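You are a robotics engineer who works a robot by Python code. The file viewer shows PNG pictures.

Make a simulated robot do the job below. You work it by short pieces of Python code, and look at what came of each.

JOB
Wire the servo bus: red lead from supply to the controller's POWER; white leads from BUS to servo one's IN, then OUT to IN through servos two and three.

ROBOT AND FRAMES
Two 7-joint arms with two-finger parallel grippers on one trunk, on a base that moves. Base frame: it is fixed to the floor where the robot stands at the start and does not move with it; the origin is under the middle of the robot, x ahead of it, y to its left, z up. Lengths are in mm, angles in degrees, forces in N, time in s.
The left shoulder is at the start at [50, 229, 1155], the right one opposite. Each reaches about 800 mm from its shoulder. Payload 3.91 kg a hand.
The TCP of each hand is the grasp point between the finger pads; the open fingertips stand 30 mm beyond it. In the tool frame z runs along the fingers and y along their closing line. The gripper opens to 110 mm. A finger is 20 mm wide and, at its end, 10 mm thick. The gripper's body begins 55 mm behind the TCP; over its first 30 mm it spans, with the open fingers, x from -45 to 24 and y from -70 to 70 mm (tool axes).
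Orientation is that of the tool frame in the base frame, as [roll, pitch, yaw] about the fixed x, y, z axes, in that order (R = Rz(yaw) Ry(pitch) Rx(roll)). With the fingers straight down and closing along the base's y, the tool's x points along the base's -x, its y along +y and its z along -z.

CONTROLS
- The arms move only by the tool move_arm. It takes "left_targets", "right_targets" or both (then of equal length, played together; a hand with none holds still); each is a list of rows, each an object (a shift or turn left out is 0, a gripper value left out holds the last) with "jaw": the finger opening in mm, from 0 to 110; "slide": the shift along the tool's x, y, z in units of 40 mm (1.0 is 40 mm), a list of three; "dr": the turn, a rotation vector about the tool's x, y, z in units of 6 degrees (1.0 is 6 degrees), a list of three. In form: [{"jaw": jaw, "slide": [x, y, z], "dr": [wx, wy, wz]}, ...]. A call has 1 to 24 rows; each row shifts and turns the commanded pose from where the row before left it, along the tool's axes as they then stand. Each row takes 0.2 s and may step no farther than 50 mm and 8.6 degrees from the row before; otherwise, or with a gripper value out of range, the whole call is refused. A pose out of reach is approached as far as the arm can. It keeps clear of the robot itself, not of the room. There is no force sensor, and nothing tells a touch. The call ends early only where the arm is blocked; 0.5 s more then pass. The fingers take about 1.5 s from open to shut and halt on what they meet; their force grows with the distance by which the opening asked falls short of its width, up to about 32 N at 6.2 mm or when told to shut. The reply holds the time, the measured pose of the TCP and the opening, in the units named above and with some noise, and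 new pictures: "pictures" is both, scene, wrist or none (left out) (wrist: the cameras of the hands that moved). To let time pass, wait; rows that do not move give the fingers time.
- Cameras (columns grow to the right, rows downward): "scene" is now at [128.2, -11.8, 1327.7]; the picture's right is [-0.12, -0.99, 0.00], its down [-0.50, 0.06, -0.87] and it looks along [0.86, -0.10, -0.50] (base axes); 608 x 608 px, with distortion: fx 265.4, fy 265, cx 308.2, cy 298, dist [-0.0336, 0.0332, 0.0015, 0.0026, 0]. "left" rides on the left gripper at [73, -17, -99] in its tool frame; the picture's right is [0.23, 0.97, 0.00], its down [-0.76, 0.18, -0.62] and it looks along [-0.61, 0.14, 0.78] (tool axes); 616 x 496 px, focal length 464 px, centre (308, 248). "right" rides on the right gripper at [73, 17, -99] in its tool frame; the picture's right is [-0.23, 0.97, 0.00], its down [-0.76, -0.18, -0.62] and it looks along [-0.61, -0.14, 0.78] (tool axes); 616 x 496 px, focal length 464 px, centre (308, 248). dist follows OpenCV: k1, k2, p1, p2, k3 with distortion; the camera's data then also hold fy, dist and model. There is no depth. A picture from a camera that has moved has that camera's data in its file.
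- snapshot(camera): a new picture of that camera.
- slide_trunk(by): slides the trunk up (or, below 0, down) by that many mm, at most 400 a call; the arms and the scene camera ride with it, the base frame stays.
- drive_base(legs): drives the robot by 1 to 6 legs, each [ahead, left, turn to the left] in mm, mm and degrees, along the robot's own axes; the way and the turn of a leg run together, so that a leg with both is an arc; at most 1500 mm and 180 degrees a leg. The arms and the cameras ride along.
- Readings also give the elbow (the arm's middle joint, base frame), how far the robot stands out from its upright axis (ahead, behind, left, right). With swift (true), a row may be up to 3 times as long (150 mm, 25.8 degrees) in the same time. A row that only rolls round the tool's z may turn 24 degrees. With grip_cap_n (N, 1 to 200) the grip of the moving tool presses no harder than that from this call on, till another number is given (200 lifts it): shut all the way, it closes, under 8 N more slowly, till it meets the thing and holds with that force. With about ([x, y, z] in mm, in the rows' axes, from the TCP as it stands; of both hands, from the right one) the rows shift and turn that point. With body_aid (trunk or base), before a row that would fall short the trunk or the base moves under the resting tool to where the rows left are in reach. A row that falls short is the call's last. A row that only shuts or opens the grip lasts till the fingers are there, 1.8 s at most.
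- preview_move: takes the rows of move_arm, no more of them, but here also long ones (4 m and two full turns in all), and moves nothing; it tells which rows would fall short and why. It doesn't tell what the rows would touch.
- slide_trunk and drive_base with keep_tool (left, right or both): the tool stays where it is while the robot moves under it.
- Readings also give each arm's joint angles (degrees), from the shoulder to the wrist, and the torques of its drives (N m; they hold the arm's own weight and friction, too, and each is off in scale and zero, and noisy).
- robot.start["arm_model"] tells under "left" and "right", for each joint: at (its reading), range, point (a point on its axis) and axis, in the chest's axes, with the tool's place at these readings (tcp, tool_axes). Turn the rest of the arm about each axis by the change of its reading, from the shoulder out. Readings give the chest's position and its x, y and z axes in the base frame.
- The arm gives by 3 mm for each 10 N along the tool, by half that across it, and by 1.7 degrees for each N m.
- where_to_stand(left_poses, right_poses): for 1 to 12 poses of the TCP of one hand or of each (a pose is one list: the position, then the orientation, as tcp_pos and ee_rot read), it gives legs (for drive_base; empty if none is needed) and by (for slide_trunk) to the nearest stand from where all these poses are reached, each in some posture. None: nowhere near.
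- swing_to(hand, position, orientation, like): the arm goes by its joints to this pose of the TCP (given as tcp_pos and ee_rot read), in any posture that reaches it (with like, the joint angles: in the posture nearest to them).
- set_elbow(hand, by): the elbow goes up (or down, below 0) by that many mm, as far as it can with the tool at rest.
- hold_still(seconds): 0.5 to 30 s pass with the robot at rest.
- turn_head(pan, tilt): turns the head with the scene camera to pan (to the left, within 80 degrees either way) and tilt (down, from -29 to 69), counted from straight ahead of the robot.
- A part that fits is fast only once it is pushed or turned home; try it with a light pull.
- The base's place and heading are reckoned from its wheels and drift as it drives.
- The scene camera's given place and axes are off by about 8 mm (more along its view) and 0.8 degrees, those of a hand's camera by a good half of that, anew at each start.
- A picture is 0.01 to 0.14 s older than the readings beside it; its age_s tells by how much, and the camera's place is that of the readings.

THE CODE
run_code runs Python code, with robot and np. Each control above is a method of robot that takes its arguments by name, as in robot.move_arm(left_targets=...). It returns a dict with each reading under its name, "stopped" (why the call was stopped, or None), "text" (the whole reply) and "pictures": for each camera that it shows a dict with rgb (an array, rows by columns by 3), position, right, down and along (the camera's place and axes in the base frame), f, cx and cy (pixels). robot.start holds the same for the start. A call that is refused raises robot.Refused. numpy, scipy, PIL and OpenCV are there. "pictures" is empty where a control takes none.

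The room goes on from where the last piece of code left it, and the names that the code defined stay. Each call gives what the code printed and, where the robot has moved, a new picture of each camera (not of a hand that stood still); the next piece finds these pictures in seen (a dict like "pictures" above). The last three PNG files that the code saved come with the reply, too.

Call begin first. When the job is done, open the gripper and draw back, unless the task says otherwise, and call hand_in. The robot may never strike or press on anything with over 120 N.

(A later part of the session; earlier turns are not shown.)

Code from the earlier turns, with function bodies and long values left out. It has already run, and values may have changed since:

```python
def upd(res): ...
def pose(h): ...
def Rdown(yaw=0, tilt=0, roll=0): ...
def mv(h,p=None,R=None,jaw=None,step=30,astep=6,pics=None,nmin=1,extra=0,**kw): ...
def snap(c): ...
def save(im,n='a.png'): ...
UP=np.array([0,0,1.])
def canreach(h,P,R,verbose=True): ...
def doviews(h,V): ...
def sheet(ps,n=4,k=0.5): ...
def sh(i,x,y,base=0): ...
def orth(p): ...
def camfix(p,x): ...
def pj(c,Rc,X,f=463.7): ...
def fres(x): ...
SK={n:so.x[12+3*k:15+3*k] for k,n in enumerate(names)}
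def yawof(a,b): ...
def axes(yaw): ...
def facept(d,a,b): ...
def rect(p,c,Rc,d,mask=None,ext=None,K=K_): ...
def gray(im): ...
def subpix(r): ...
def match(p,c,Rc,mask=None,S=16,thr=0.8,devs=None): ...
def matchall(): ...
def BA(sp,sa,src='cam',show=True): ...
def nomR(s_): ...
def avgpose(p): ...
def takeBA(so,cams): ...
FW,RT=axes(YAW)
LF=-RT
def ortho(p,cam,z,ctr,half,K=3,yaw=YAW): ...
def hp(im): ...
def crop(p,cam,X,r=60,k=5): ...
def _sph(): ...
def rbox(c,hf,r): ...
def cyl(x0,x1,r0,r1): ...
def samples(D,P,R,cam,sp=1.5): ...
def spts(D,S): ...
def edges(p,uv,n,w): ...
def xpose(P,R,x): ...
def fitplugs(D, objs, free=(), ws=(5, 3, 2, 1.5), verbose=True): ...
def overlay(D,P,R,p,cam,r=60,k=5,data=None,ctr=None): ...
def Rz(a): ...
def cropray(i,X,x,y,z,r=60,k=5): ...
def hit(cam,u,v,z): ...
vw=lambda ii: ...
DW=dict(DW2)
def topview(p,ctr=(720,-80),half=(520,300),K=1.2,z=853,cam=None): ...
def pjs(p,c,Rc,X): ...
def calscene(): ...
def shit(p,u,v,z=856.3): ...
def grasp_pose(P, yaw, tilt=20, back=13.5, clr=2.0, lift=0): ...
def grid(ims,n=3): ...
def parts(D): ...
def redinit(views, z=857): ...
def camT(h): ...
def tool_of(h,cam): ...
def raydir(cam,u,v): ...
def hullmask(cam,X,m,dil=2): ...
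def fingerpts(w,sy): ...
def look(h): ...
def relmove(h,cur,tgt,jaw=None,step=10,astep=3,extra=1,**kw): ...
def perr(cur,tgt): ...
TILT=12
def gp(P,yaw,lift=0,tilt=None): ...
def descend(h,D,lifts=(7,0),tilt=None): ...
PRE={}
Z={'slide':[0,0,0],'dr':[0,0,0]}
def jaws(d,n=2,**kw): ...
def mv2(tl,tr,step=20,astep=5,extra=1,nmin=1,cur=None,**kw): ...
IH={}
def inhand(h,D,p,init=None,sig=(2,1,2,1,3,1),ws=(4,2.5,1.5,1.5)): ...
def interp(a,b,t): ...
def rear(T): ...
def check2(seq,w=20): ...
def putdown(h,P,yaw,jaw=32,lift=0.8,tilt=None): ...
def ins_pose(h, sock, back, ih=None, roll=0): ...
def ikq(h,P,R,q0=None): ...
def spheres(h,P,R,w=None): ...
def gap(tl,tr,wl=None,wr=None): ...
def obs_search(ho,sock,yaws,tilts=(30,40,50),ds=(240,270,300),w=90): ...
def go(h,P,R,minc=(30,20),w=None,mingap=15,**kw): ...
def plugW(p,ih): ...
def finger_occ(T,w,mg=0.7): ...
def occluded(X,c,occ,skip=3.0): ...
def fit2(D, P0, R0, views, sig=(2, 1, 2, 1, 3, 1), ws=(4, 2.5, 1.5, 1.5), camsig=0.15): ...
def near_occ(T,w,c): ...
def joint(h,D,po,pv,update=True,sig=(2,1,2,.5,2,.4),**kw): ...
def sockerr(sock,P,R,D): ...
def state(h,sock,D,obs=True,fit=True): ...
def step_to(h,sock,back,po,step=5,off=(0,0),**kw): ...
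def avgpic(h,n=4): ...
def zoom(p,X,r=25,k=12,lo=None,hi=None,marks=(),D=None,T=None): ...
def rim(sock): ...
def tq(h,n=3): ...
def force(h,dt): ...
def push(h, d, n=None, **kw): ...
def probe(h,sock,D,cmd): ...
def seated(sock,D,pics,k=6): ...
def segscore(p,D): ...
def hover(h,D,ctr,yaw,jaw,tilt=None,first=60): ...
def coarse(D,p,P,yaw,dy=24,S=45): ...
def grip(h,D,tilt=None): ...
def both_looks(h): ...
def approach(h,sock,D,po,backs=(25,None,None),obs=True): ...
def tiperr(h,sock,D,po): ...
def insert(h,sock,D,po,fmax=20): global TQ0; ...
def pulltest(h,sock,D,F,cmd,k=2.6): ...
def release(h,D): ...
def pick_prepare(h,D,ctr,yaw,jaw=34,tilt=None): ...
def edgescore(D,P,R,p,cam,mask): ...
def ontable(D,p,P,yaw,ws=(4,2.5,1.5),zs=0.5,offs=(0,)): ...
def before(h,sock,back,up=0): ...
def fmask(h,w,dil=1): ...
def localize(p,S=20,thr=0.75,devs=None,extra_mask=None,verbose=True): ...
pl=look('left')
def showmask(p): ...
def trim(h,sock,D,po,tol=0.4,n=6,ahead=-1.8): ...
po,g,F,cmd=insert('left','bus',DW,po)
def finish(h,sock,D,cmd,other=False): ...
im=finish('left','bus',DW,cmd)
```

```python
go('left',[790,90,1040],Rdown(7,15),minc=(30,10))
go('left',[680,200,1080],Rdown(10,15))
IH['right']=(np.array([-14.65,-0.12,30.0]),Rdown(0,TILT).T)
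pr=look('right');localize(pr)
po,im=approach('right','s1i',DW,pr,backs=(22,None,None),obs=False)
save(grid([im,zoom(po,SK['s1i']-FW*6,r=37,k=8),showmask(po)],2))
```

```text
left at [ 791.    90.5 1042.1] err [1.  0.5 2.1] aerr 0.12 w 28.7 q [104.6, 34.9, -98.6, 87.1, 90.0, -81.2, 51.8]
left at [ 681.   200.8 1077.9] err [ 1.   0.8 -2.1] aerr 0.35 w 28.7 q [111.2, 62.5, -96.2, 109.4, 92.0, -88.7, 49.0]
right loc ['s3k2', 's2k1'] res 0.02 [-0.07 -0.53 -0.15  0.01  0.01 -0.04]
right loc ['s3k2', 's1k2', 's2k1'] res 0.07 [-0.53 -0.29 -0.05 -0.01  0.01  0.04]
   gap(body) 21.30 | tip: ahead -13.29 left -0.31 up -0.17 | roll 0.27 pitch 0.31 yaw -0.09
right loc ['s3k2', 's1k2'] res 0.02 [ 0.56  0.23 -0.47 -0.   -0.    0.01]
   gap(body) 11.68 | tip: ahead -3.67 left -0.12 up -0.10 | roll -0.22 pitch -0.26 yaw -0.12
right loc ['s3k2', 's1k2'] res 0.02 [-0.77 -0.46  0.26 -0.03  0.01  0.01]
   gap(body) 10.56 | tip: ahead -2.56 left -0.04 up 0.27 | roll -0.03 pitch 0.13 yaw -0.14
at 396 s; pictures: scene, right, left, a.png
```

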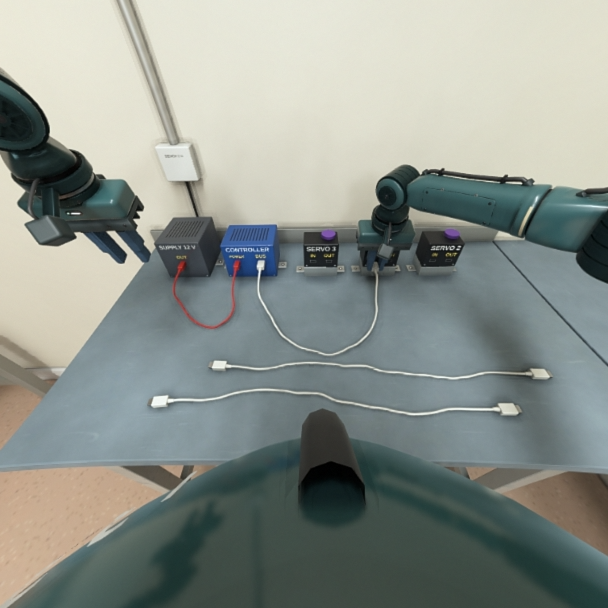

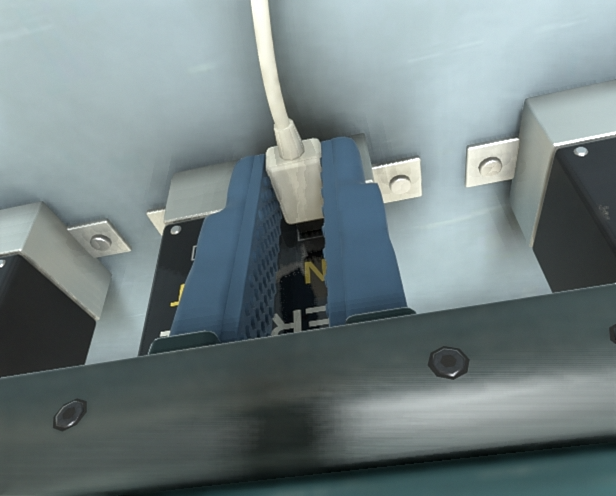

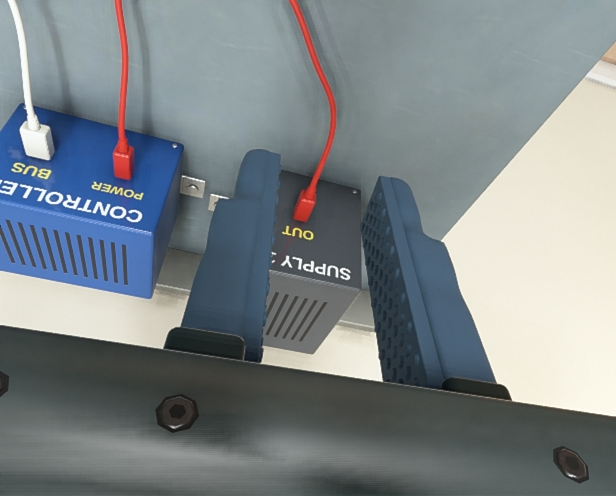

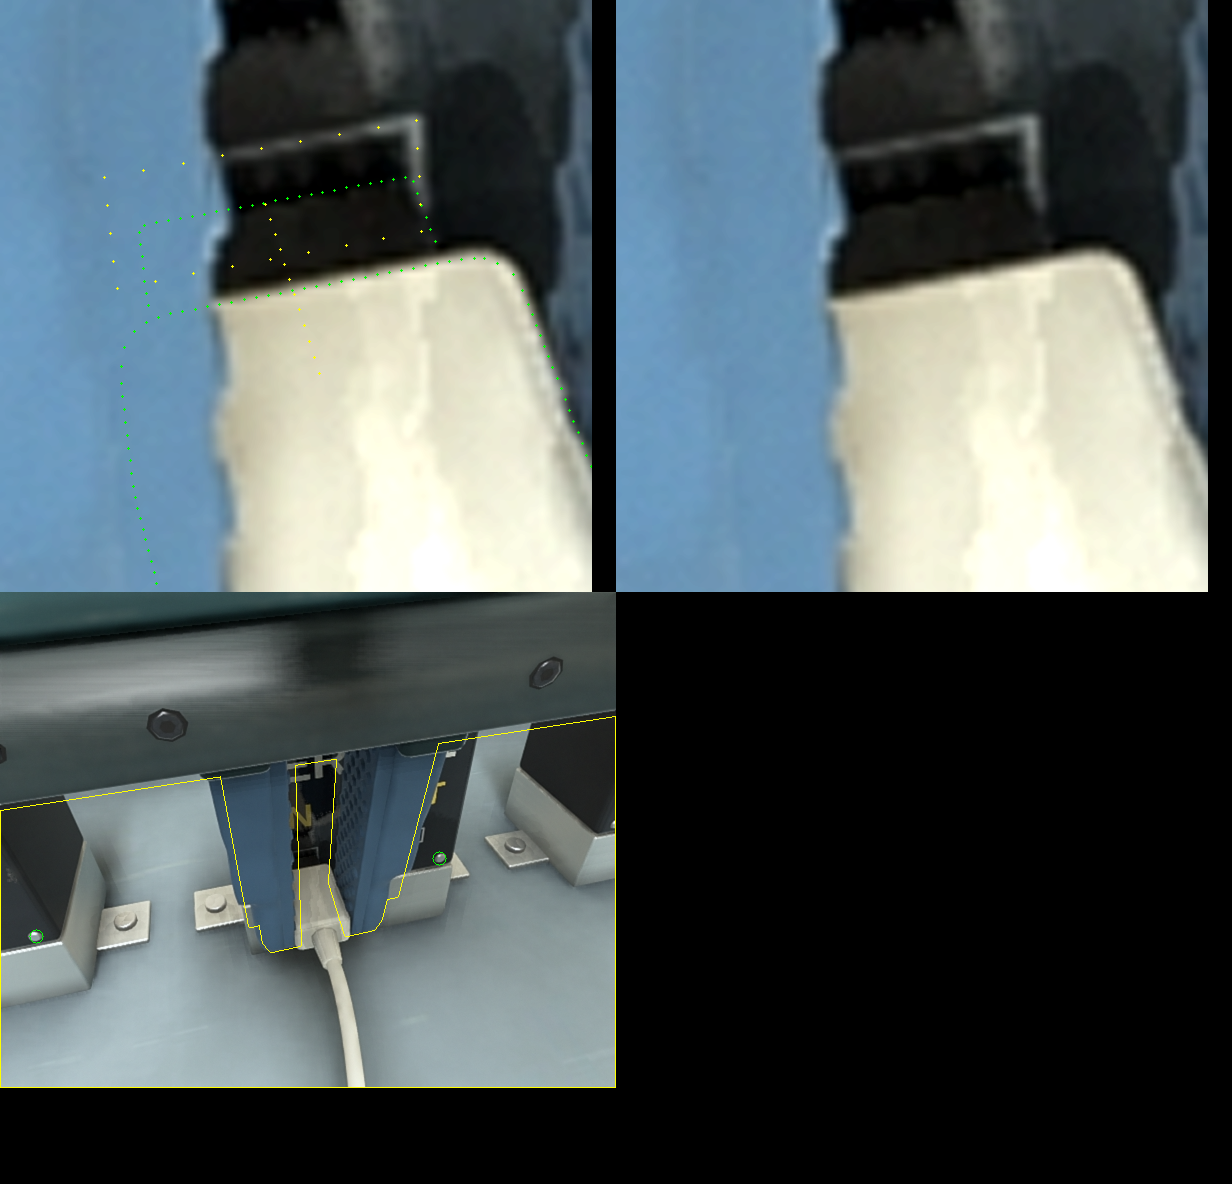

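```python
po=trim('right','s1i',DW,po)
po,g,F,cmd=insert('right','s1i',DW,po)
```

```text
cmd 8.6 gap(body) 8.21 | tip: ahead -0.20 left -0.02 up 0.62 | roll -0.00 pitch 0.02 yaw -0.17 nf 2 F [ 2.17  0.13 -2.48]
cmd 6.6 gap(body) 7.18 | tip: ahead 0.83 left -0.11 up 0.67 | roll 0.03 pitch 0.18 yaw -0.12 nf 2 F [ 5.    0.4  -2.95]
cmd 4.6 gap(body) 5.66 | tip: ahead 2.35 left 0.04 up 0.71 | roll -0.04 pitch 0.31 yaw -0.15 nf 2 F [ 8.5   0.72 -4.79]
cmd 2.6 gap(body) 4.76 | tip: ahead 3.25 left -0.01 up 0.66 | roll 0.03 pitch 0.65 yaw -0.07 nf 2 F [11.82  1.17 -4.29]
cmd 0.6 gap(body) 4.33 | tip: ahead 3.68 left 0.06 up 0.60 | roll -0.04 pitch 0.64 yaw -0.14 nf 2 F [13.23  1.69 -5.85]
cmd -1.4 gap(body) 1.52 | tip: ahead 6.49 left 0.29 up 0.63 | roll 0.01 pitch 0.62 yaw -0.14 nf 2 F [ 9.96  0.93 -3.73]
cmd -3.4 gap(body) 0.36 | tip: ahead 7.65 left 0.33 up 0.58 | roll -0.07 pitch 0.70 yaw -0.07 nf 3 F [13.59  1.86 -4.63]
cmd -5.4 gap(body) 0.29 | tip: ahead 7.72 left 0.31 up 0.53 | roll -0.10 pitch 1.06 yaw -0.00 nf 3 F [19.72  2.29 -5.61]
at 413 s; pictures: scene, right
```

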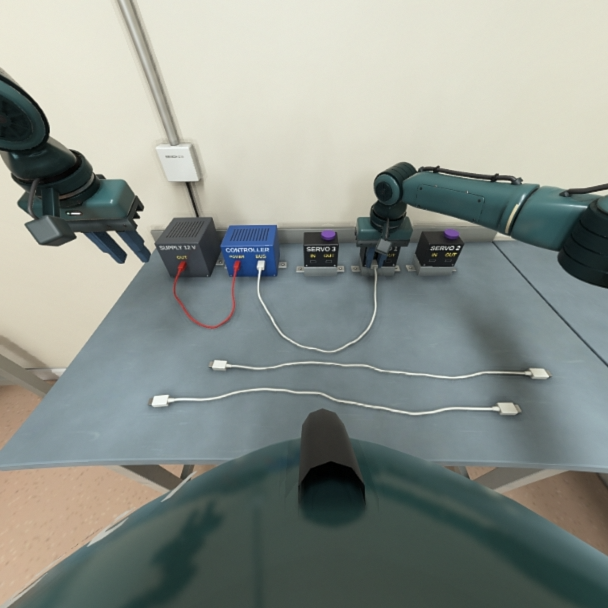

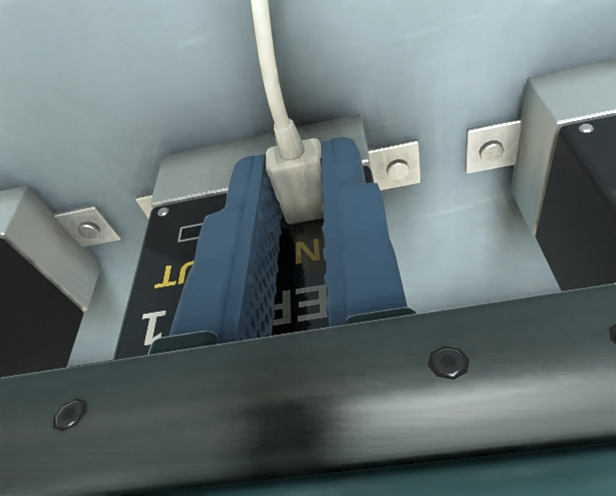

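```python
def finish(h,sock,D,F,cmd,other=False):
    if F[0]<17: push(h,FW*1.5);cmd-=1.5;po,g,F=probe(h,sock,D,cmd)
    po,g,F,cmd=pulltest(h,sock,D,F,cmd)
    if g<0.7:
        release(h,D);return seated(sock,D,[look(h)]+([look('left' if h=='right' else 'right')] if other else []))
    print('NOT SEATED')
im=finish('right','s1i',DW,F,cmd)
if im is not None: save(im)
```

```text
cmd 0.6 gap(body) 0.36 | tip: ahead 7.65 left 0.27 up 0.69 | roll 0.01 pitch 0.05 yaw -0.06 nf 2 F [ 2.85 -0.13 -2.42]
cmd 2.8 gap(body) 0.34 | tip: ahead 7.67 left 0.29 up 0.64 | roll 0.09 pitch -0.24 yaw -0.05 nf 2 F [-3.15 -0.77 -1.62]
cmd -2.2 gap(body) 0.35 | tip: ahead 7.65 left 0.35 up 0.59 | roll -0.12 pitch 0.56 yaw -0.12 nf 3 F [10.89  1.92 -4.41]
cmd 1.4 gap(body) 0.35 | tip: ahead 7.66 left 0.31 up 0.64 | roll -0.02 pitch 0.08 yaw -0.10 nf 2 F [ 2.73  0.27 -2.63]
widths 28.7 29.0 None
right loc ['s3k2', 's1t1', 's1k2', 's2k1'] res 0.07 [-0.33  0.48  0.73 -0.   -0.03 -0.02]
n [176] med res 0.09 dx [ 0.18  0.22  0.28  0.07  0.41 -0.16] sd [0.31 0.15 0.28 0.51 0.61 0.13] cam [ 0.   -0.02 -0.02]
s1i gap(body) -0.18 | tip: ahead 8.19 left 0.20 up 0.22 | roll 0.07 pitch 0.41 yaw -0.16
at 425 s; pictures: scene, right, a.png
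```

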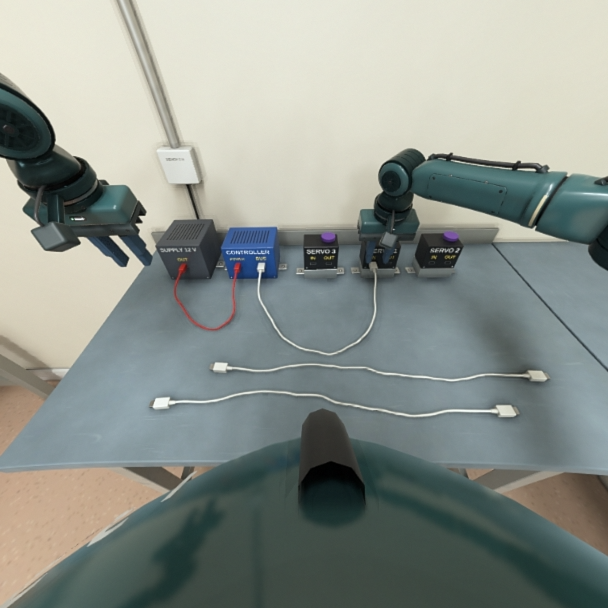

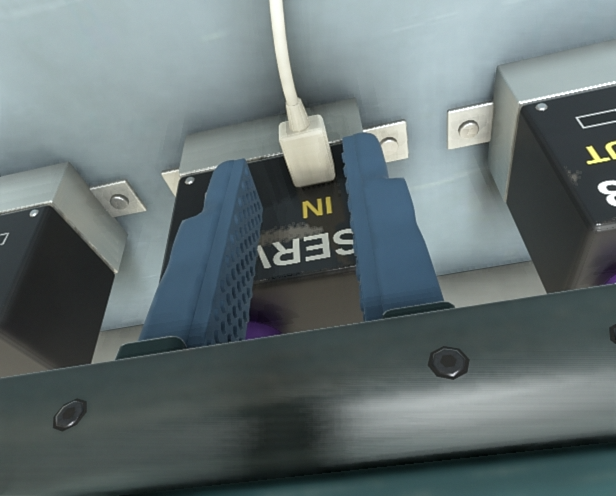

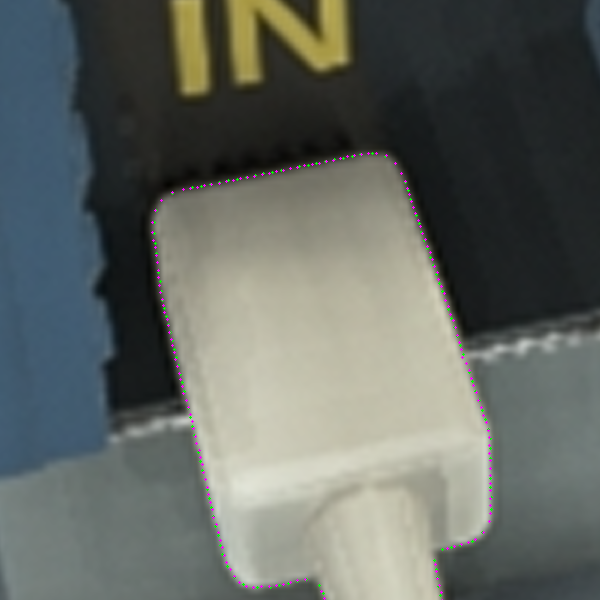

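```python
go('right',[830,-230,1030],Rdown(7,15),minc=(30,5))
go('left',[620,350,1080],Rdown(15,15))
SC=snap('scene');save(topview(SC),'b.png')
go('right',[700,-120,1010],Rdown(50,12))
im1=pick_prepare('right',DW,(615,77),92)
if im1 is not None: save(im1)
```

```text
right at [ 831.4 -228.4 1029.7] err [ 1.4  1.6 -0.3] aerr 0.50 w 29.0 q [99.5, 33.6, -93.2, 87.7, 85.2, -83.4, 54.8]
left at [ 618.6  353.1 1078.1] err [-1.4  3.1 -1.9] aerr 0.19 w 28.7 q [111.3, 83.7, -93.2, 105.0, 89.7, -93.5, 28.5]
right at [ 698.5 -120.1 1010.3] err [-1.5 -0.1  0.3] aerr 0.25 w 29.0 q [96.6, 26.0, -90.1, 105.3, 89.2, -81.4, 37.3]
right at [615.5  43.4 945.3] err [-0.64 -0.88  2.08] aerr 0.32 w 50.0 q [89.2, -2.9, -93.8, 87.4, 88.3, -74.5, 6.1]
coarse [616.05  90.74 856.38] 92.0 0.83
plug [615.85  90.7  856.37] [-0.49  0.66 92.34] score 0.98
right at [617.8  69.7 903. ] err [ 1.1  -0.28 -2.22] aerr 0.18 w 33.8 q [84.6, -7.9, -96.6, 79.8, 85.0, -71.3, 3.6]
at 433 s; pictures: scene, right, left, b.png, a.png
```

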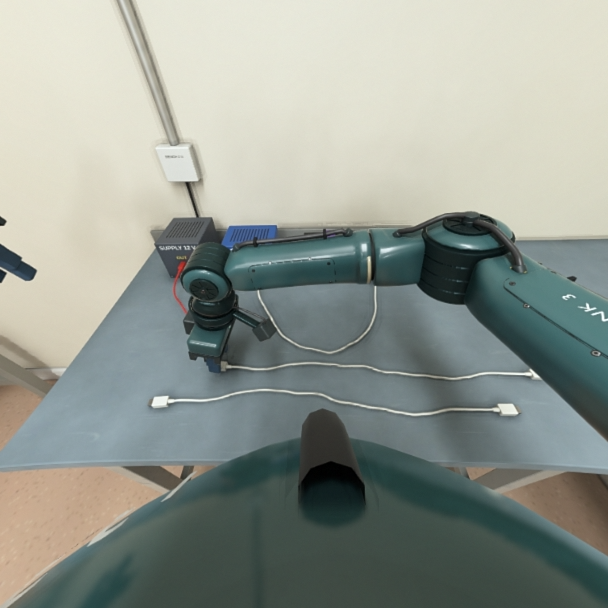

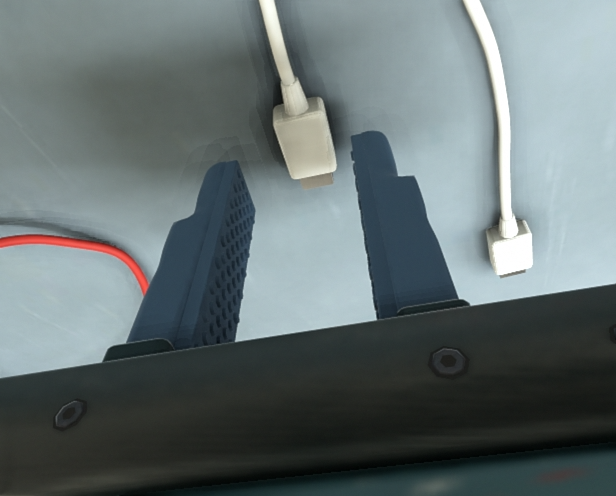

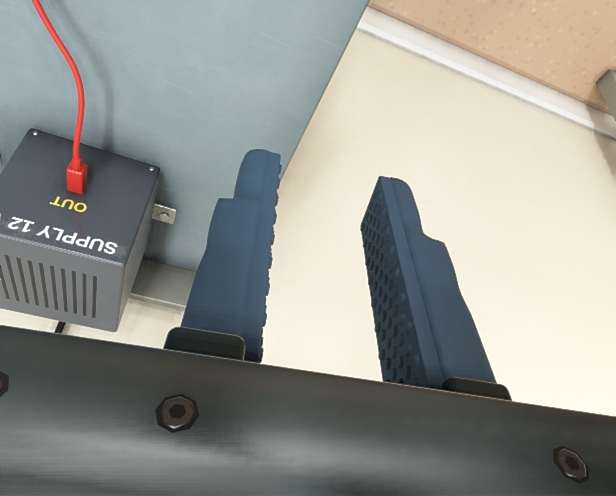

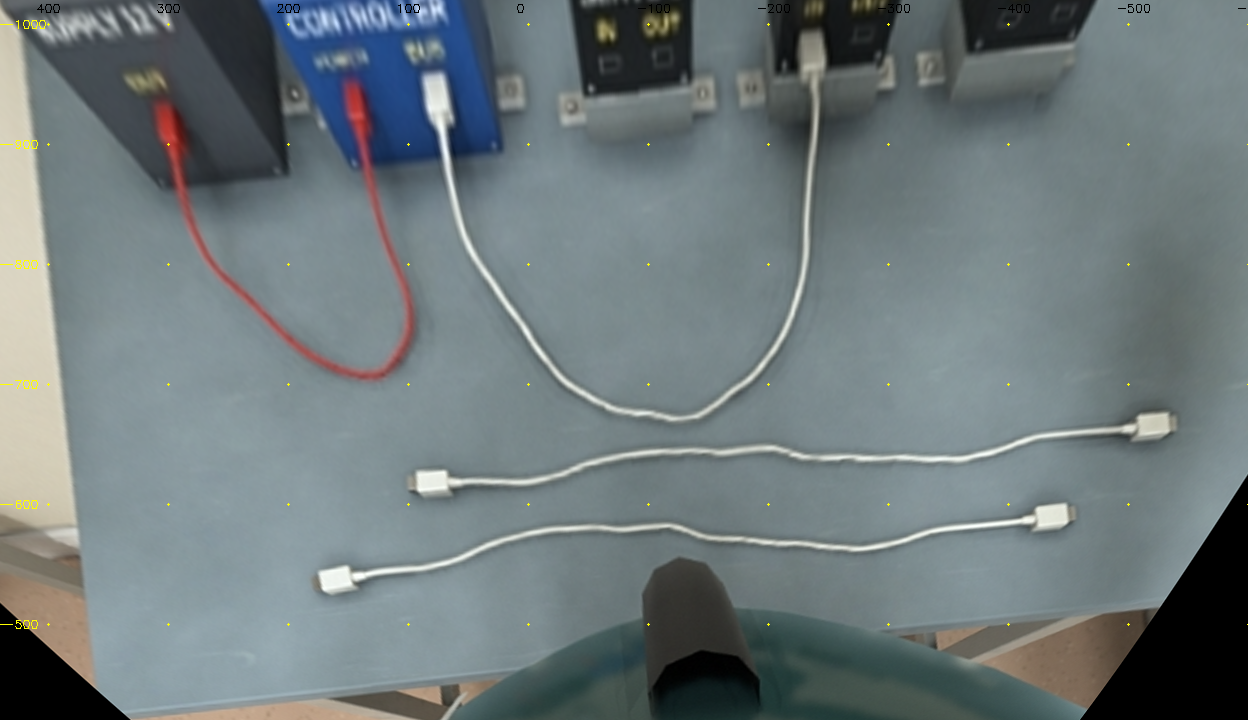

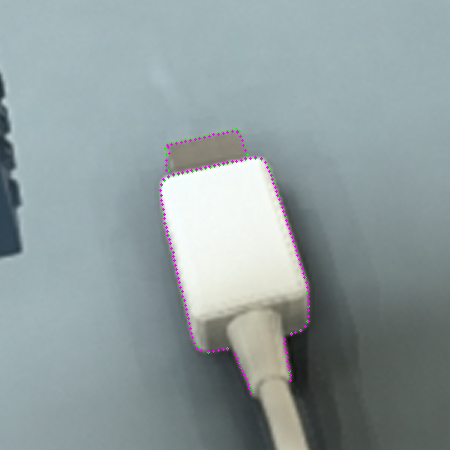

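```python
PRE['right'],im0=descend('right',DW,lifts=(9,0))
im1=grip('right',DW)
mv('right',pose('right')[0]+[0,-5,35],step=8)
p=look('right');_,im2=joint('right',DW,p,None,update=False,sig=(.4,.5,.4,.5,1,.4))
save(grid([im1,im2],2))
ok=go('right',*gp([650,20],82,170),step=15,astep=4,minc=(25,20))
ok=ok and go('right',*gp([760,-130],50,200),step=15,astep=4)
ok=ok and go('right',*before('right','s1o',60,110),step=15,astep=4)
```

```text
plug [615.01  89.6  856.65] [-0.27  1.57 92.18] score 0.95
plug [615.88  89.65 856.43] [-0.09  0.81 92.26] score 0.91
plug [615.37  90.03 856.05] [-0.27  0.64 92.25] score 0.86
right left to go [-1.45  0.11  2.07  0.01  0.04 -0.02] plug in tool [-15.23   1.45  28.9 ] tq [10.33, -1.89, 6.93, 0.54, 0.04, 0.25, -0.08]
plug [615.02  90.23 856.78] [-0.21  0.97 92.22] score 0.92
pre-grip plug in tool [-14.65  -0.49  31.44] yaw off 0.0
widths 28.7 22.0 None
widths 28.7 15.8 None
n [159] med res 0.13 dx [-0.03 -0.13  0.1  -0.01  1.14  0.17] sd [0.22 0.15 0.21 0.37 0.33 0.1 ] cam [-0.01  0.   -0.01]
in hand [-14.64  -0.05  31.32] rel [-0.01  1.12  0.17] world [614.69  90.19 856.93] [-0.06  1.14 92.38]
right at [614.7  63.3 921.5] err [ 0.4 -1.2  2.4] aerr 0.10 w 15.8 q [85.7, -6.6, -94.7, 82.6, 85.3, -73.3, 4.8]
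n [152] med res 0.18 dx [-0.2  -0.04  0.07  0.05  1.92  0.25] sd [0.24 0.16 0.24 0.39 0.31 0.1 ] cam [-0.    0.03 -0.01]
in hand [-14.44   0.06  31.32] rel [0.06 1.91 0.25] world [614.48  84.21 893.18] [ 0.05  1.84 92.49]
right at [ 648.7    1.1 1052.8] err [ 1.59  1.64 -0.42] aerr 0.10 w 15.8 q [98.3, 5.1, -84.5, 90.5, 96.1, -84.3, 11.7]
right at [ 747.7 -147.1 1080.4] err [ 1.03 -1.21 -2.82] aerr 0.14 w 15.9 q [102.5, 27.5, -85.7, 94.0, 96.8, -88.3, 25.0]
right at [ 844.2 -271.9 1039.4] err [-0.1   0.01  0.9 ] aerr 0.07 w 15.9 q [99.3, 37.3, -91.1, 83.5, 88.1, -87.3, 47.5]
at 447 s; pictures: scene, right, a.png
```

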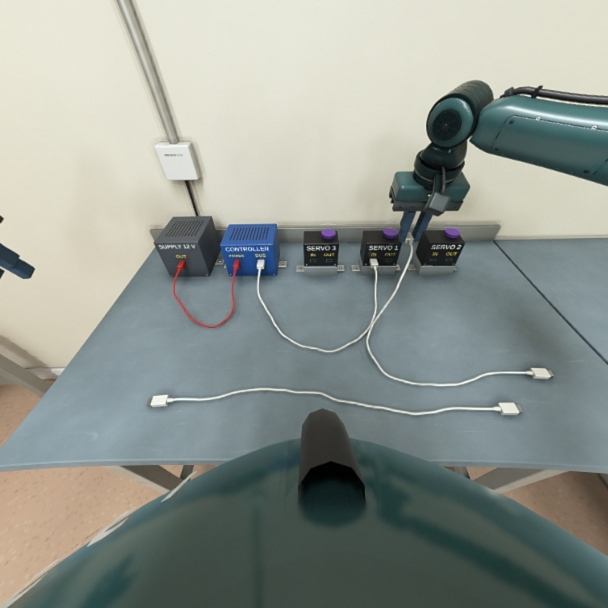

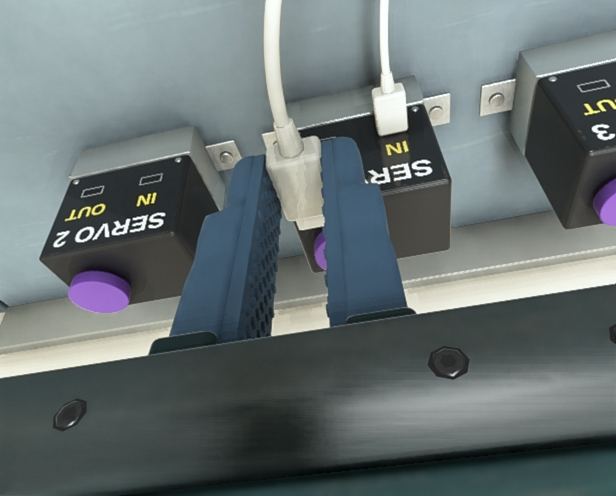

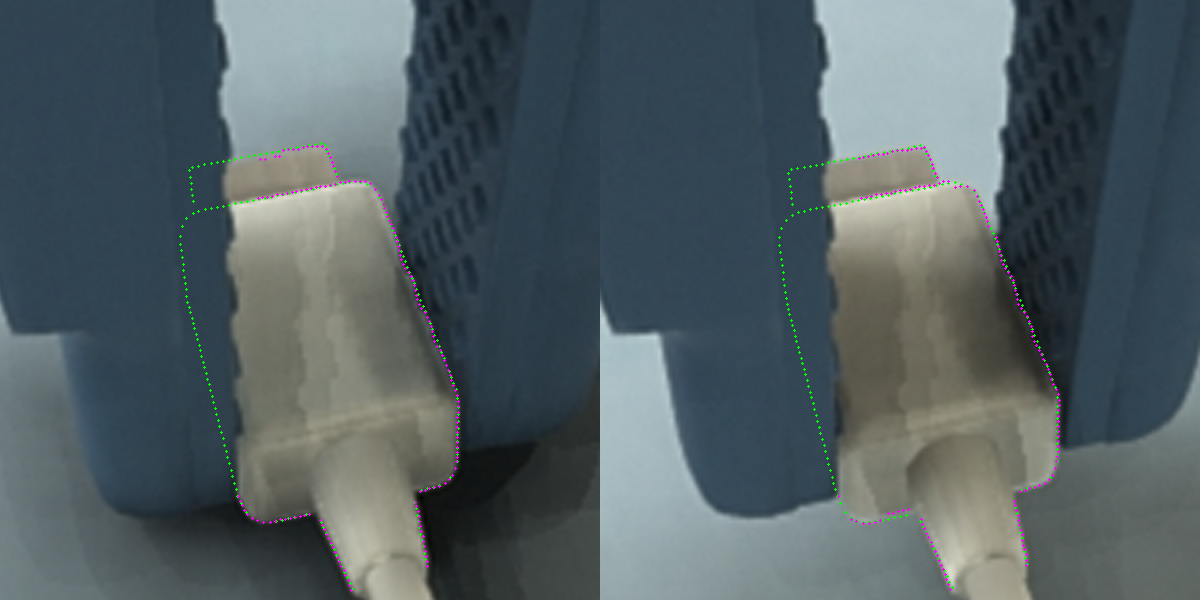

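```python
go('right',*before('right','s1o',45,0),step=12,minc=(25,10),extra=2)
pr=look('right');localize(pr);_,im0=joint('right',DW,pr,None,update=False,sig=(.4,.5,.4,.5,1,.4))
print(IH['right'][0])
IH['right']=(np.array([-14.75,-0.2,31.55]),Rdown(0,TILT).T)
po,im=approach('right','s1o',DW,pr,backs=(22,None,None),obs=False)
save(grid([im,zoom(po,SK['s1o']-FW*6,r=37,k=8),showmask(po),im0],2))
```

```text
right at [ 858.4 -268.8  928.4] err [-0.81  1.45 -0.1 ] aerr 0.20 w 15.9 q [87.7, 35.6, -94.4, 80.3, 80.3, -75.8, 47.5]
right loc ['s1k2', 's2s2i', 's2k1'] res 0.04 [-0.69 -0.17  0.65 -0.02 -0.   -0.02]
n [158] med res 0.18 dx [-0.09 -0.06  0.07 -0.17  1.62  0.32] sd [0.23 0.16 0.22 0.37 0.32 0.1 ] cam [ 0.01  0.01 -0.01]
in hand [-14.57   0.03  31.34] rel [-0.17  1.6   0.32] world [ 878.73 -266.86  901.12] [-0.07  1.66  6.72]
[-14.65   0.1   31.44]
right loc ['s1t1', 's2s2i', 's2t1', 's2k1'] res 0.08 [ 0.04 -0.17  0.27 -0.   -0.03 -0.01]
   gap(body) 21.92 | tip: ahead -13.91 left -0.37 up 1.18 | roll 0.08 pitch 0.09 yaw 0.05
right loc ['s1t1', 's2s2i', 's2t1', 's2k1'] res 0.13 [ 0.16 -0.69  0.65 -0.02 -0.03 -0.02]
   gap(body) 10.37 | tip: ahead -2.36 left 0.15 up 0.11 | roll 0.09 pitch 0.06 yaw 0.09
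right loc ['s1t1', 's2s2i', 's2t1', 's2k1'] res 0.07 [ 0.51 -0.48  0.48  0.03 -0.03 -0.04]
   gap(body) 11.24 | tip: ahead -3.23 left -0.40 up -0.58 | roll -0.46 pitch -0.04 yaw 0.01
at 453 s; pictures: scene, right, a.png
```

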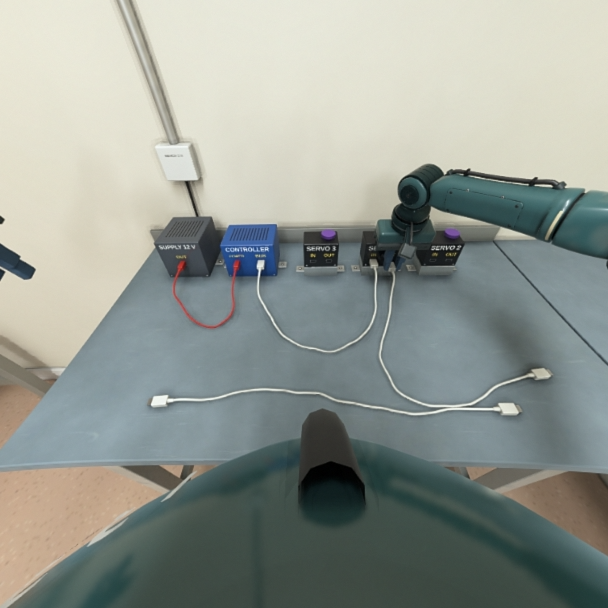

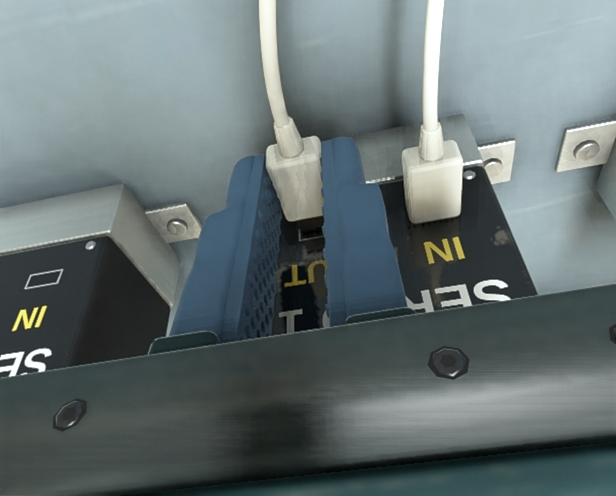

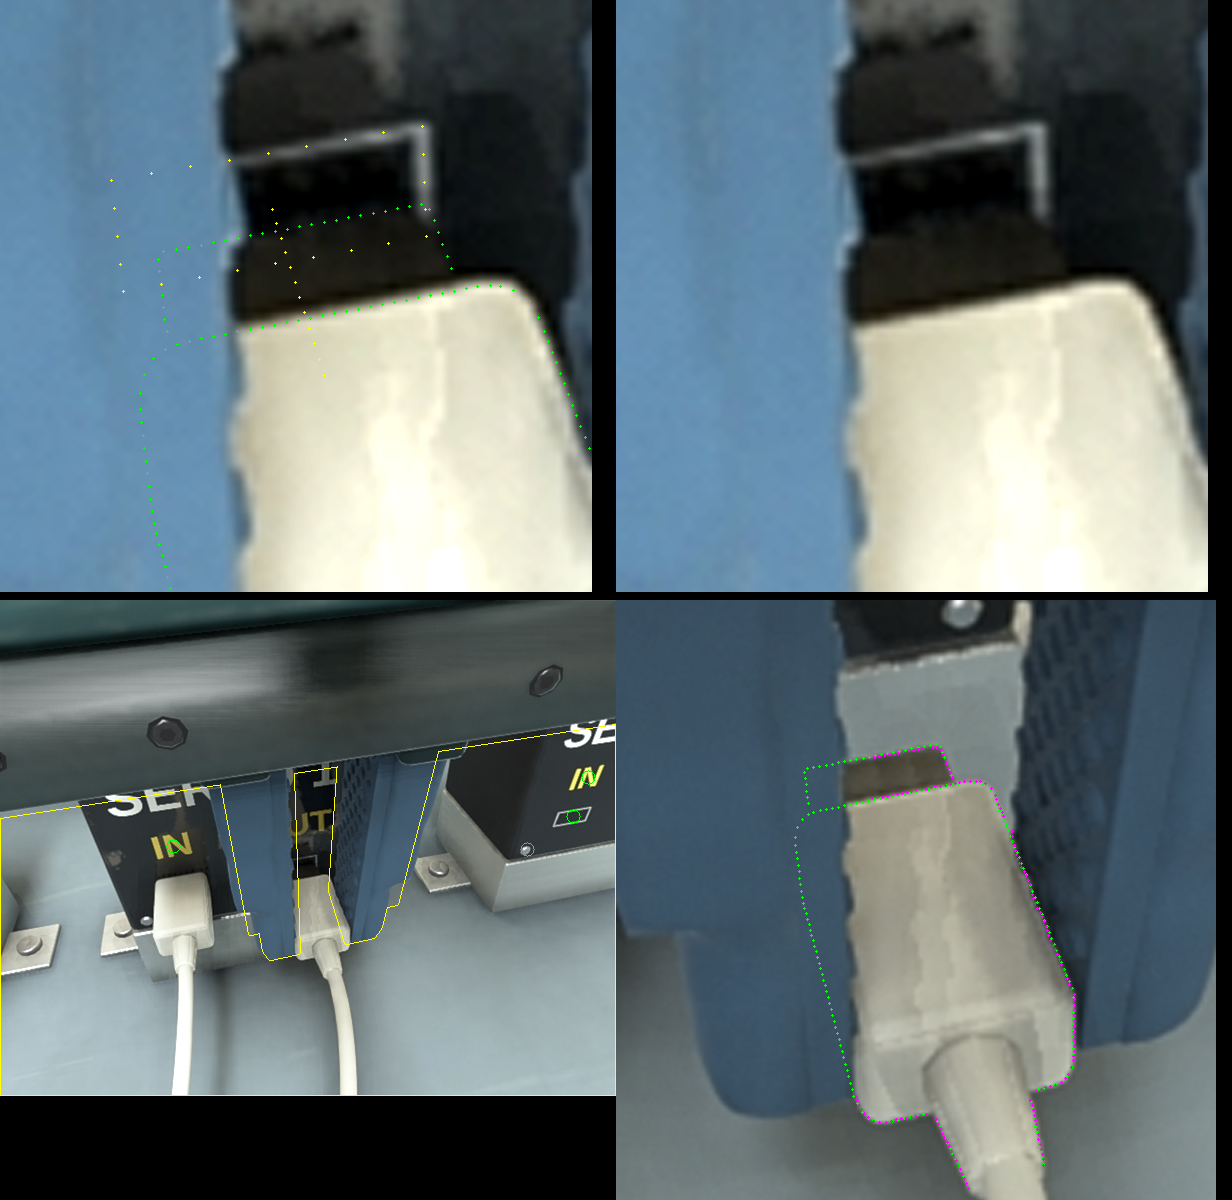

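```python
IH['right']=(np.array([-14.75,-0.05,31.55]),Rdown(0,TILT).T)
po=trim('right','s1o',DW,po)
po,g,F,cmd=insert('right','s1o',DW,po)
```

```text
trim gap(body) 11.23 | tip: ahead -3.22 left -0.16 up -0.51 | roll -0.43 pitch -0.03 yaw 0.05
  trim gap(body) 10.27 | tip: ahead -2.26 left 0.07 up -0.50 | roll -0.41 pitch 0.02 yaw 0.10
  trim gap(body) 10.22 | tip: ahead -2.21 left 0.08 up 0.40 | roll -0.42 pitch -0.01 yaw 0.05
  trim gap(body) 10.23 | tip: ahead -2.22 left -0.01 up -0.43 | roll -0.40 pitch -0.01 yaw 0.08
  trim gap(body) 10.60 | tip: ahead -2.59 left 0.11 up -0.98 | roll -0.43 pitch -0.01 yaw 0.05
  trim gap(body) 10.29 | tip: ahead -2.28 left 0.17 up -0.03 | roll -0.40 pitch -0.01 yaw 0.09
cmd 8.3 gap(body) 8.78 | tip: ahead -0.77 left -0.78 up 0.39 | roll -0.42 pitch -0.02 yaw 0.06 nf 4 F [ 0.99  0.28 -0.66]
cmd 6.3 gap(body) 7.19 | tip: ahead 0.82 left -0.39 up 0.40 | roll -0.37 pitch 0.11 yaw 0.05 nf 3 F [ 4.39 -0.13 -1.88]
cmd 4.3 gap(body) 6.43 | tip: ahead 1.58 left -0.19 up 0.37 | roll -0.43 pitch 0.28 yaw 0.00 nf 3 F [ 7.07  0.29 -2.72]
cmd 2.3 gap(body) 5.12 | tip: ahead 2.89 left -0.03 up 0.35 | roll -0.45 pitch 0.52 yaw 0.02 nf 3 F [ 9.49  0.59 -3.18]
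cmd 0.3 gap(body) 4.38 | tip: ahead 3.63 left -0.03 up 0.38 | roll -0.51 pitch 0.65 yaw 0.02 nf 3 F [12.35  1.   -3.72]
cmd -1.7 gap(body) 1.81 | tip: ahead 6.20 left 0.14 up 0.40 | roll -0.49 pitch 0.55 yaw 0.01 nf 3 F [ 9.78  0.87 -2.87]
cmd -3.7 gap(body) 0.34 | tip: ahead 7.67 left 0.05 up 0.32 | roll -0.42 pitch 0.68 yaw 0.07 nf 3 F [10.02 -0.95 -1.76]
cmd -5.7 gap(body) 0.12 | tip: ahead 7.89 left 0.04 up 0.31 | roll -0.55 pitch 1.10 yaw -0.01 nf 3 F [16.54  1.05 -3.08]
at 474 s; pictures: scene, right
```

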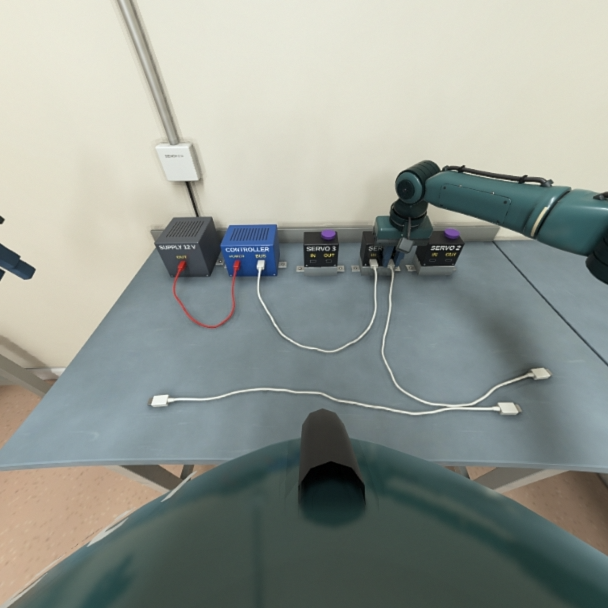

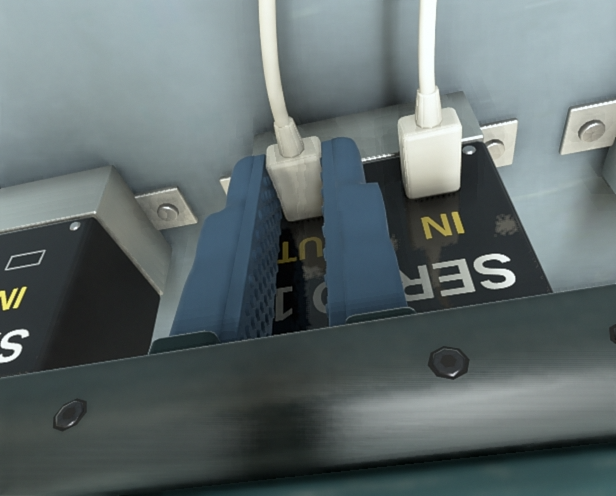

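```python
def release(h,D):
    jaws({h:D['Wb']+9},1)
    upd(robot.move_arm(**{h+'_targets':[{'slide':[0.03,0,-0.15]}]*6+[Z]}))
im=finish('right','s1o',DW,F,cmd)
if im is not None: save(im)
```

```text
cmd -7.2 gap(body) 0.13 | tip: ahead 7.88 left 0.05 up 0.34 | roll -0.58 pitch 1.29 yaw -0.08 nf 3 F [22.44  1.34 -5.38]
cmd -1.2 gap(body) -0.11 | tip: ahead 8.12 left 0.11 up 0.21 | roll -0.50 pitch 0.31 yaw -0.07 nf 3 F [ 5.69  0.51 -2.34]
cmd 2.1 gap(body) 0.09 | tip: ahead 7.92 left 0.09 up 0.37 | roll -0.38 pitch -0.20 yaw 0.09 nf 3 F [-5.92 -1.02  0.35]
cmd 1.0 gap(body) 0.02 | tip: ahead 7.99 left 0.08 up 0.32 | roll -0.40 pitch -0.17 yaw 0.05 nf 3 F [-3.26 -0.72 -0.38]
cmd -4.0 gap(body) 0.10 | tip: ahead 7.91 left 0.09 up 0.34 | roll -0.46 pitch 0.63 yaw -0.04 nf 3 F [11.01  1.24 -3.88]
cmd -0.3 gap(body) -0.01 | tip: ahead 8.02 left 0.10 up 0.29 | roll -0.46 pitch 0.07 yaw 0.01 nf 3 F [ 2.68  0.59 -2.04]
widths 28.7 25.8 None
right loc ['s1t1', 's1t3', 's1t5', 's1k1', 's1k2', 's2s2i', 's2t1', 's2t3', 's2k1'] res 0.12 [-0.17  0.5   0.    0.01 -0.02 -0.01]
n [176] med res 0.11 dx [ 0.26 -0.12  0.22 -0.19  0.56 -0.19] sd [0.31 0.15 0.28 0.52 0.62 0.14] cam [-0.    0.01 -0.02]
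s1o gap(body) -0.26 | tip: ahead 8.27 left -0.15 up 0.14 | roll -0.19 pitch 0.56 yaw -0.19
at 491 s; pictures: scene, right, a.png
```

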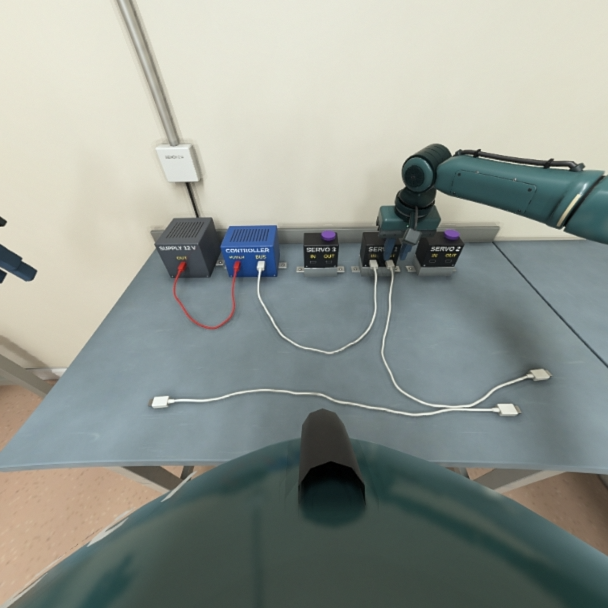

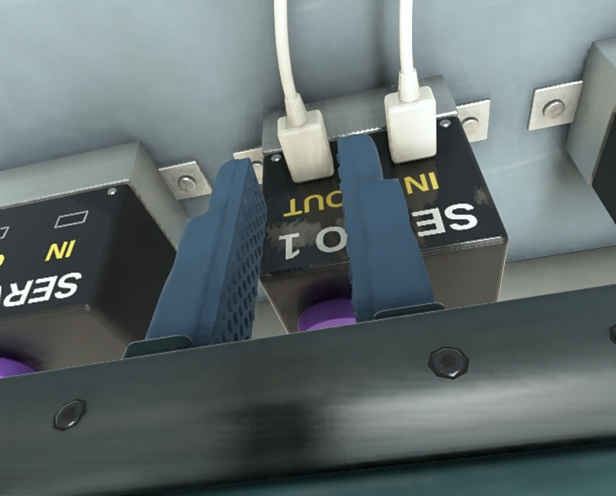

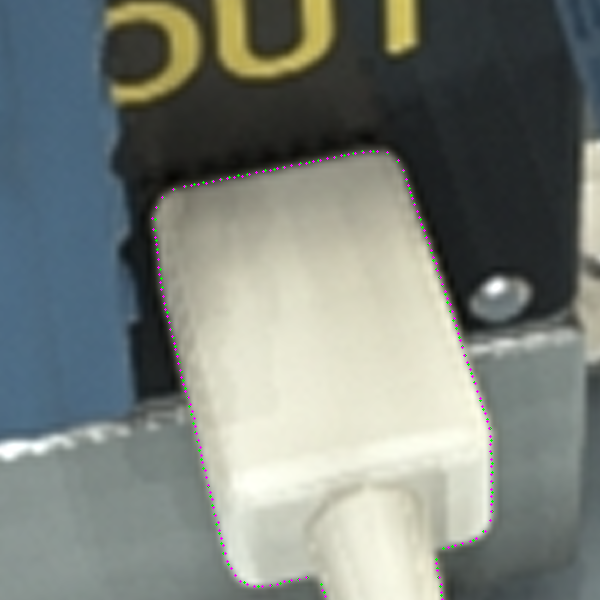

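```python
go('right',[835,-270,1030],Rdown(7,15),minc=(30,5))
go('right',[720,-450,1020],Rdown(-35,12))
SC=snap('scene');save(topview(SC,ctr=(720,-140)),'b.png')
im1=pick_prepare('right',DW,(664,-514),-76)
if im1 is not None: save(im1)
```

```text
right at [ 832.7 -271.7 1029.2] err [-2.3 -1.7 -0.8] aerr 0.28 w 25.8 q [97.5, 40.1, -90.9, 90.2, 84.0, -84.3, 50.8]
right at [ 722.7 -445.1 1019.4] err [ 2.7  4.9 -0.6] aerr 0.23 w 25.8 q [101.5, 72.3, -94.2, 115.5, 84.1, -93.4, 85.0]
right at [ 655.  -485.1  944.8] err [-1.08 -2.86  1.58] aerr 0.13 w 49.7 q [92.0, 82.4, -97.9, 124.8, 77.3, -92.0, 126.2]
coarse [ 666.46 -532.98  856.38] -76.0 0.86
plug [ 665.59 -527.81  856.28] [ -0.3    0.43 -75.67] score 1.00
right at [ 660.7 -507.9  905.4] err [ 0.24 -0.19  0.18] aerr 0.27 w 33.8 q [87.0, 83.6, -100.5, 121.0, 72.6, -85.1, 123.0]
at 498 s; pictures: scene, right, b.png, a.png
```

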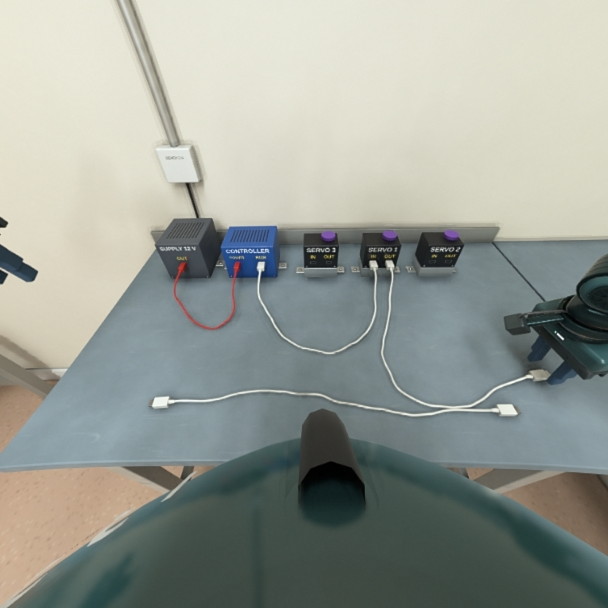

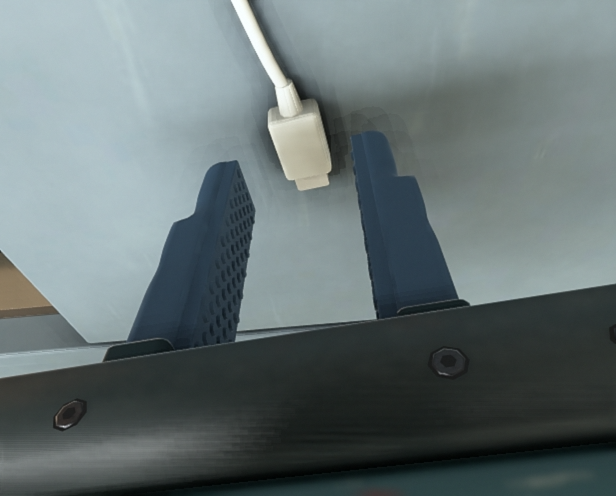

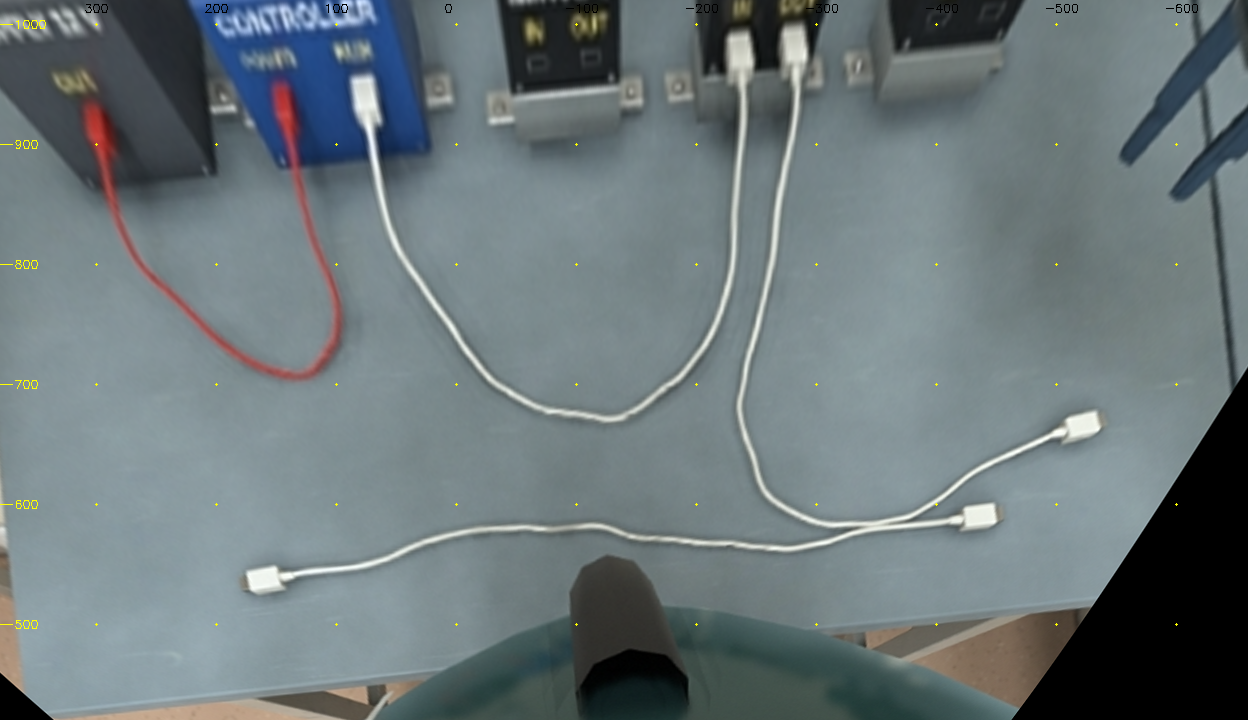

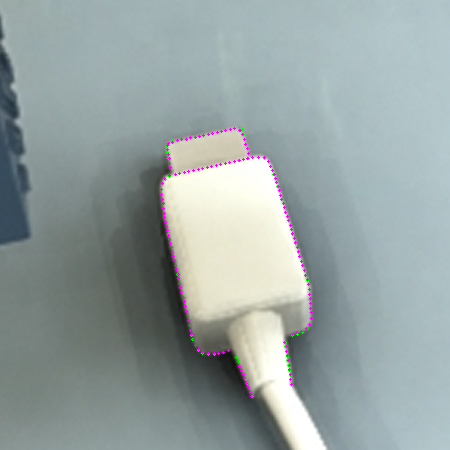

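```python
PRE['right'],im0=descend('right',DW,lifts=(9,0))
im1=grip('right',DW)
mv('right',pose('right')[0]+[5,0,35],step=8)
ok=go('right',*gp([790,-490],-35,90),step=15,astep=4,minc=(25,20))
ok=ok and go('right',*before('right','s2i',60,40),step=15,astep=4)
ok=ok and go('right',*before('right','s2i',45,0),step=12,minc=(25,10),extra=2)
pr=look('right');localize(pr);_,im0=joint('right',DW,pr,None,update=False,sig=(.4,.5,.4,.5,1,.4));print(IH['right'][0])
save(grid([im1,im0],2))
```

```text
plug [ 666.   -527.95  856.32] [ -0.15   0.87 -75.69] score 0.96
plug [ 665.98 -528.06  855.77] [ -0.72   1.31 -75.85] score 0.88
plug [ 665.19 -528.    856.52] [ -0.51   1.32 -75.76] score 0.89
right left to go [-0.27 -0.43 -1.42  0.38 -0.04  0.16] plug in tool [-14.58  -0.25  31.99] tq [6.03, 2.22, 6.52, 0.74, -0.14, -0.17, -0.09]
plug [ 665.66 -528.23  856.8 ] [ -0.46   1.28 -75.81] score 0.89
pre-grip plug in tool [-14.87   0.74  30.87] yaw off 0.1
widths 28.7 21.7 None
widths 28.7 15.7 None
n [154] med res 0.15 dx [ 0.06 -0.2   0.02 -0.66  1.11  0.17] sd [0.23 0.16 0.23 0.4  0.3  0.09] cam [ 0.02  0.01 -0.  ]
in hand [-14.94  -0.12  30.86] rel [-0.66  1.01  0.16] world [ 665.41 -528.6   856.54] [ -0.27   1.12 -75.78]
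right at [ 664.4 -509.7  918.6] err [ 0.3 -1.1 -0.5] aerr 0.00 w 15.7 q [87.3, 83.7, -97.9, 120.8, 73.8, -86.9, 122.1]
right at [ 772.5 -477.8  972.4] err [-0.51  0.31 -0.82] aerr 0.25 w 15.7 q [93.8, 69.6, -95.1, 102.6, 79.5, -85.2, 76.0]
right at [ 858.8 -379.1  968.2] err [2.37 2.14 0.29] aerr 0.38 w 15.7 q [90.7, 50.3, -92.2, 83.7, 83.8, -78.5, 35.0]
right at [ 869.5 -380.2  929.1] err [-1.84 -0.63  1.19] aerr 0.62 w 15.7 q [86.6, 47.8, -92.9, 79.4, 81.6, -74.6, 34.3]
right loc ['s1k2'] res 0.00 [-0.15  0.09 -0.11  0.    0.01  0.01]
n [153] med res 0.21 dx [ 0.16 -0.23 -0.07 -0.74  1.46 -0.18] sd [0.23 0.16 0.23 0.37 0.32 0.1 ] cam [-0.02  0.02  0.01]
in hand [-15.03  -0.15  30.99] rel [-0.74  1.36 -0.19] world [ 890.81 -377.63  901.78] [-1.2   1.37  5.9 ]
[-14.87   0.1   30.87]
at 511 s; pictures: scene, right, a.png
```

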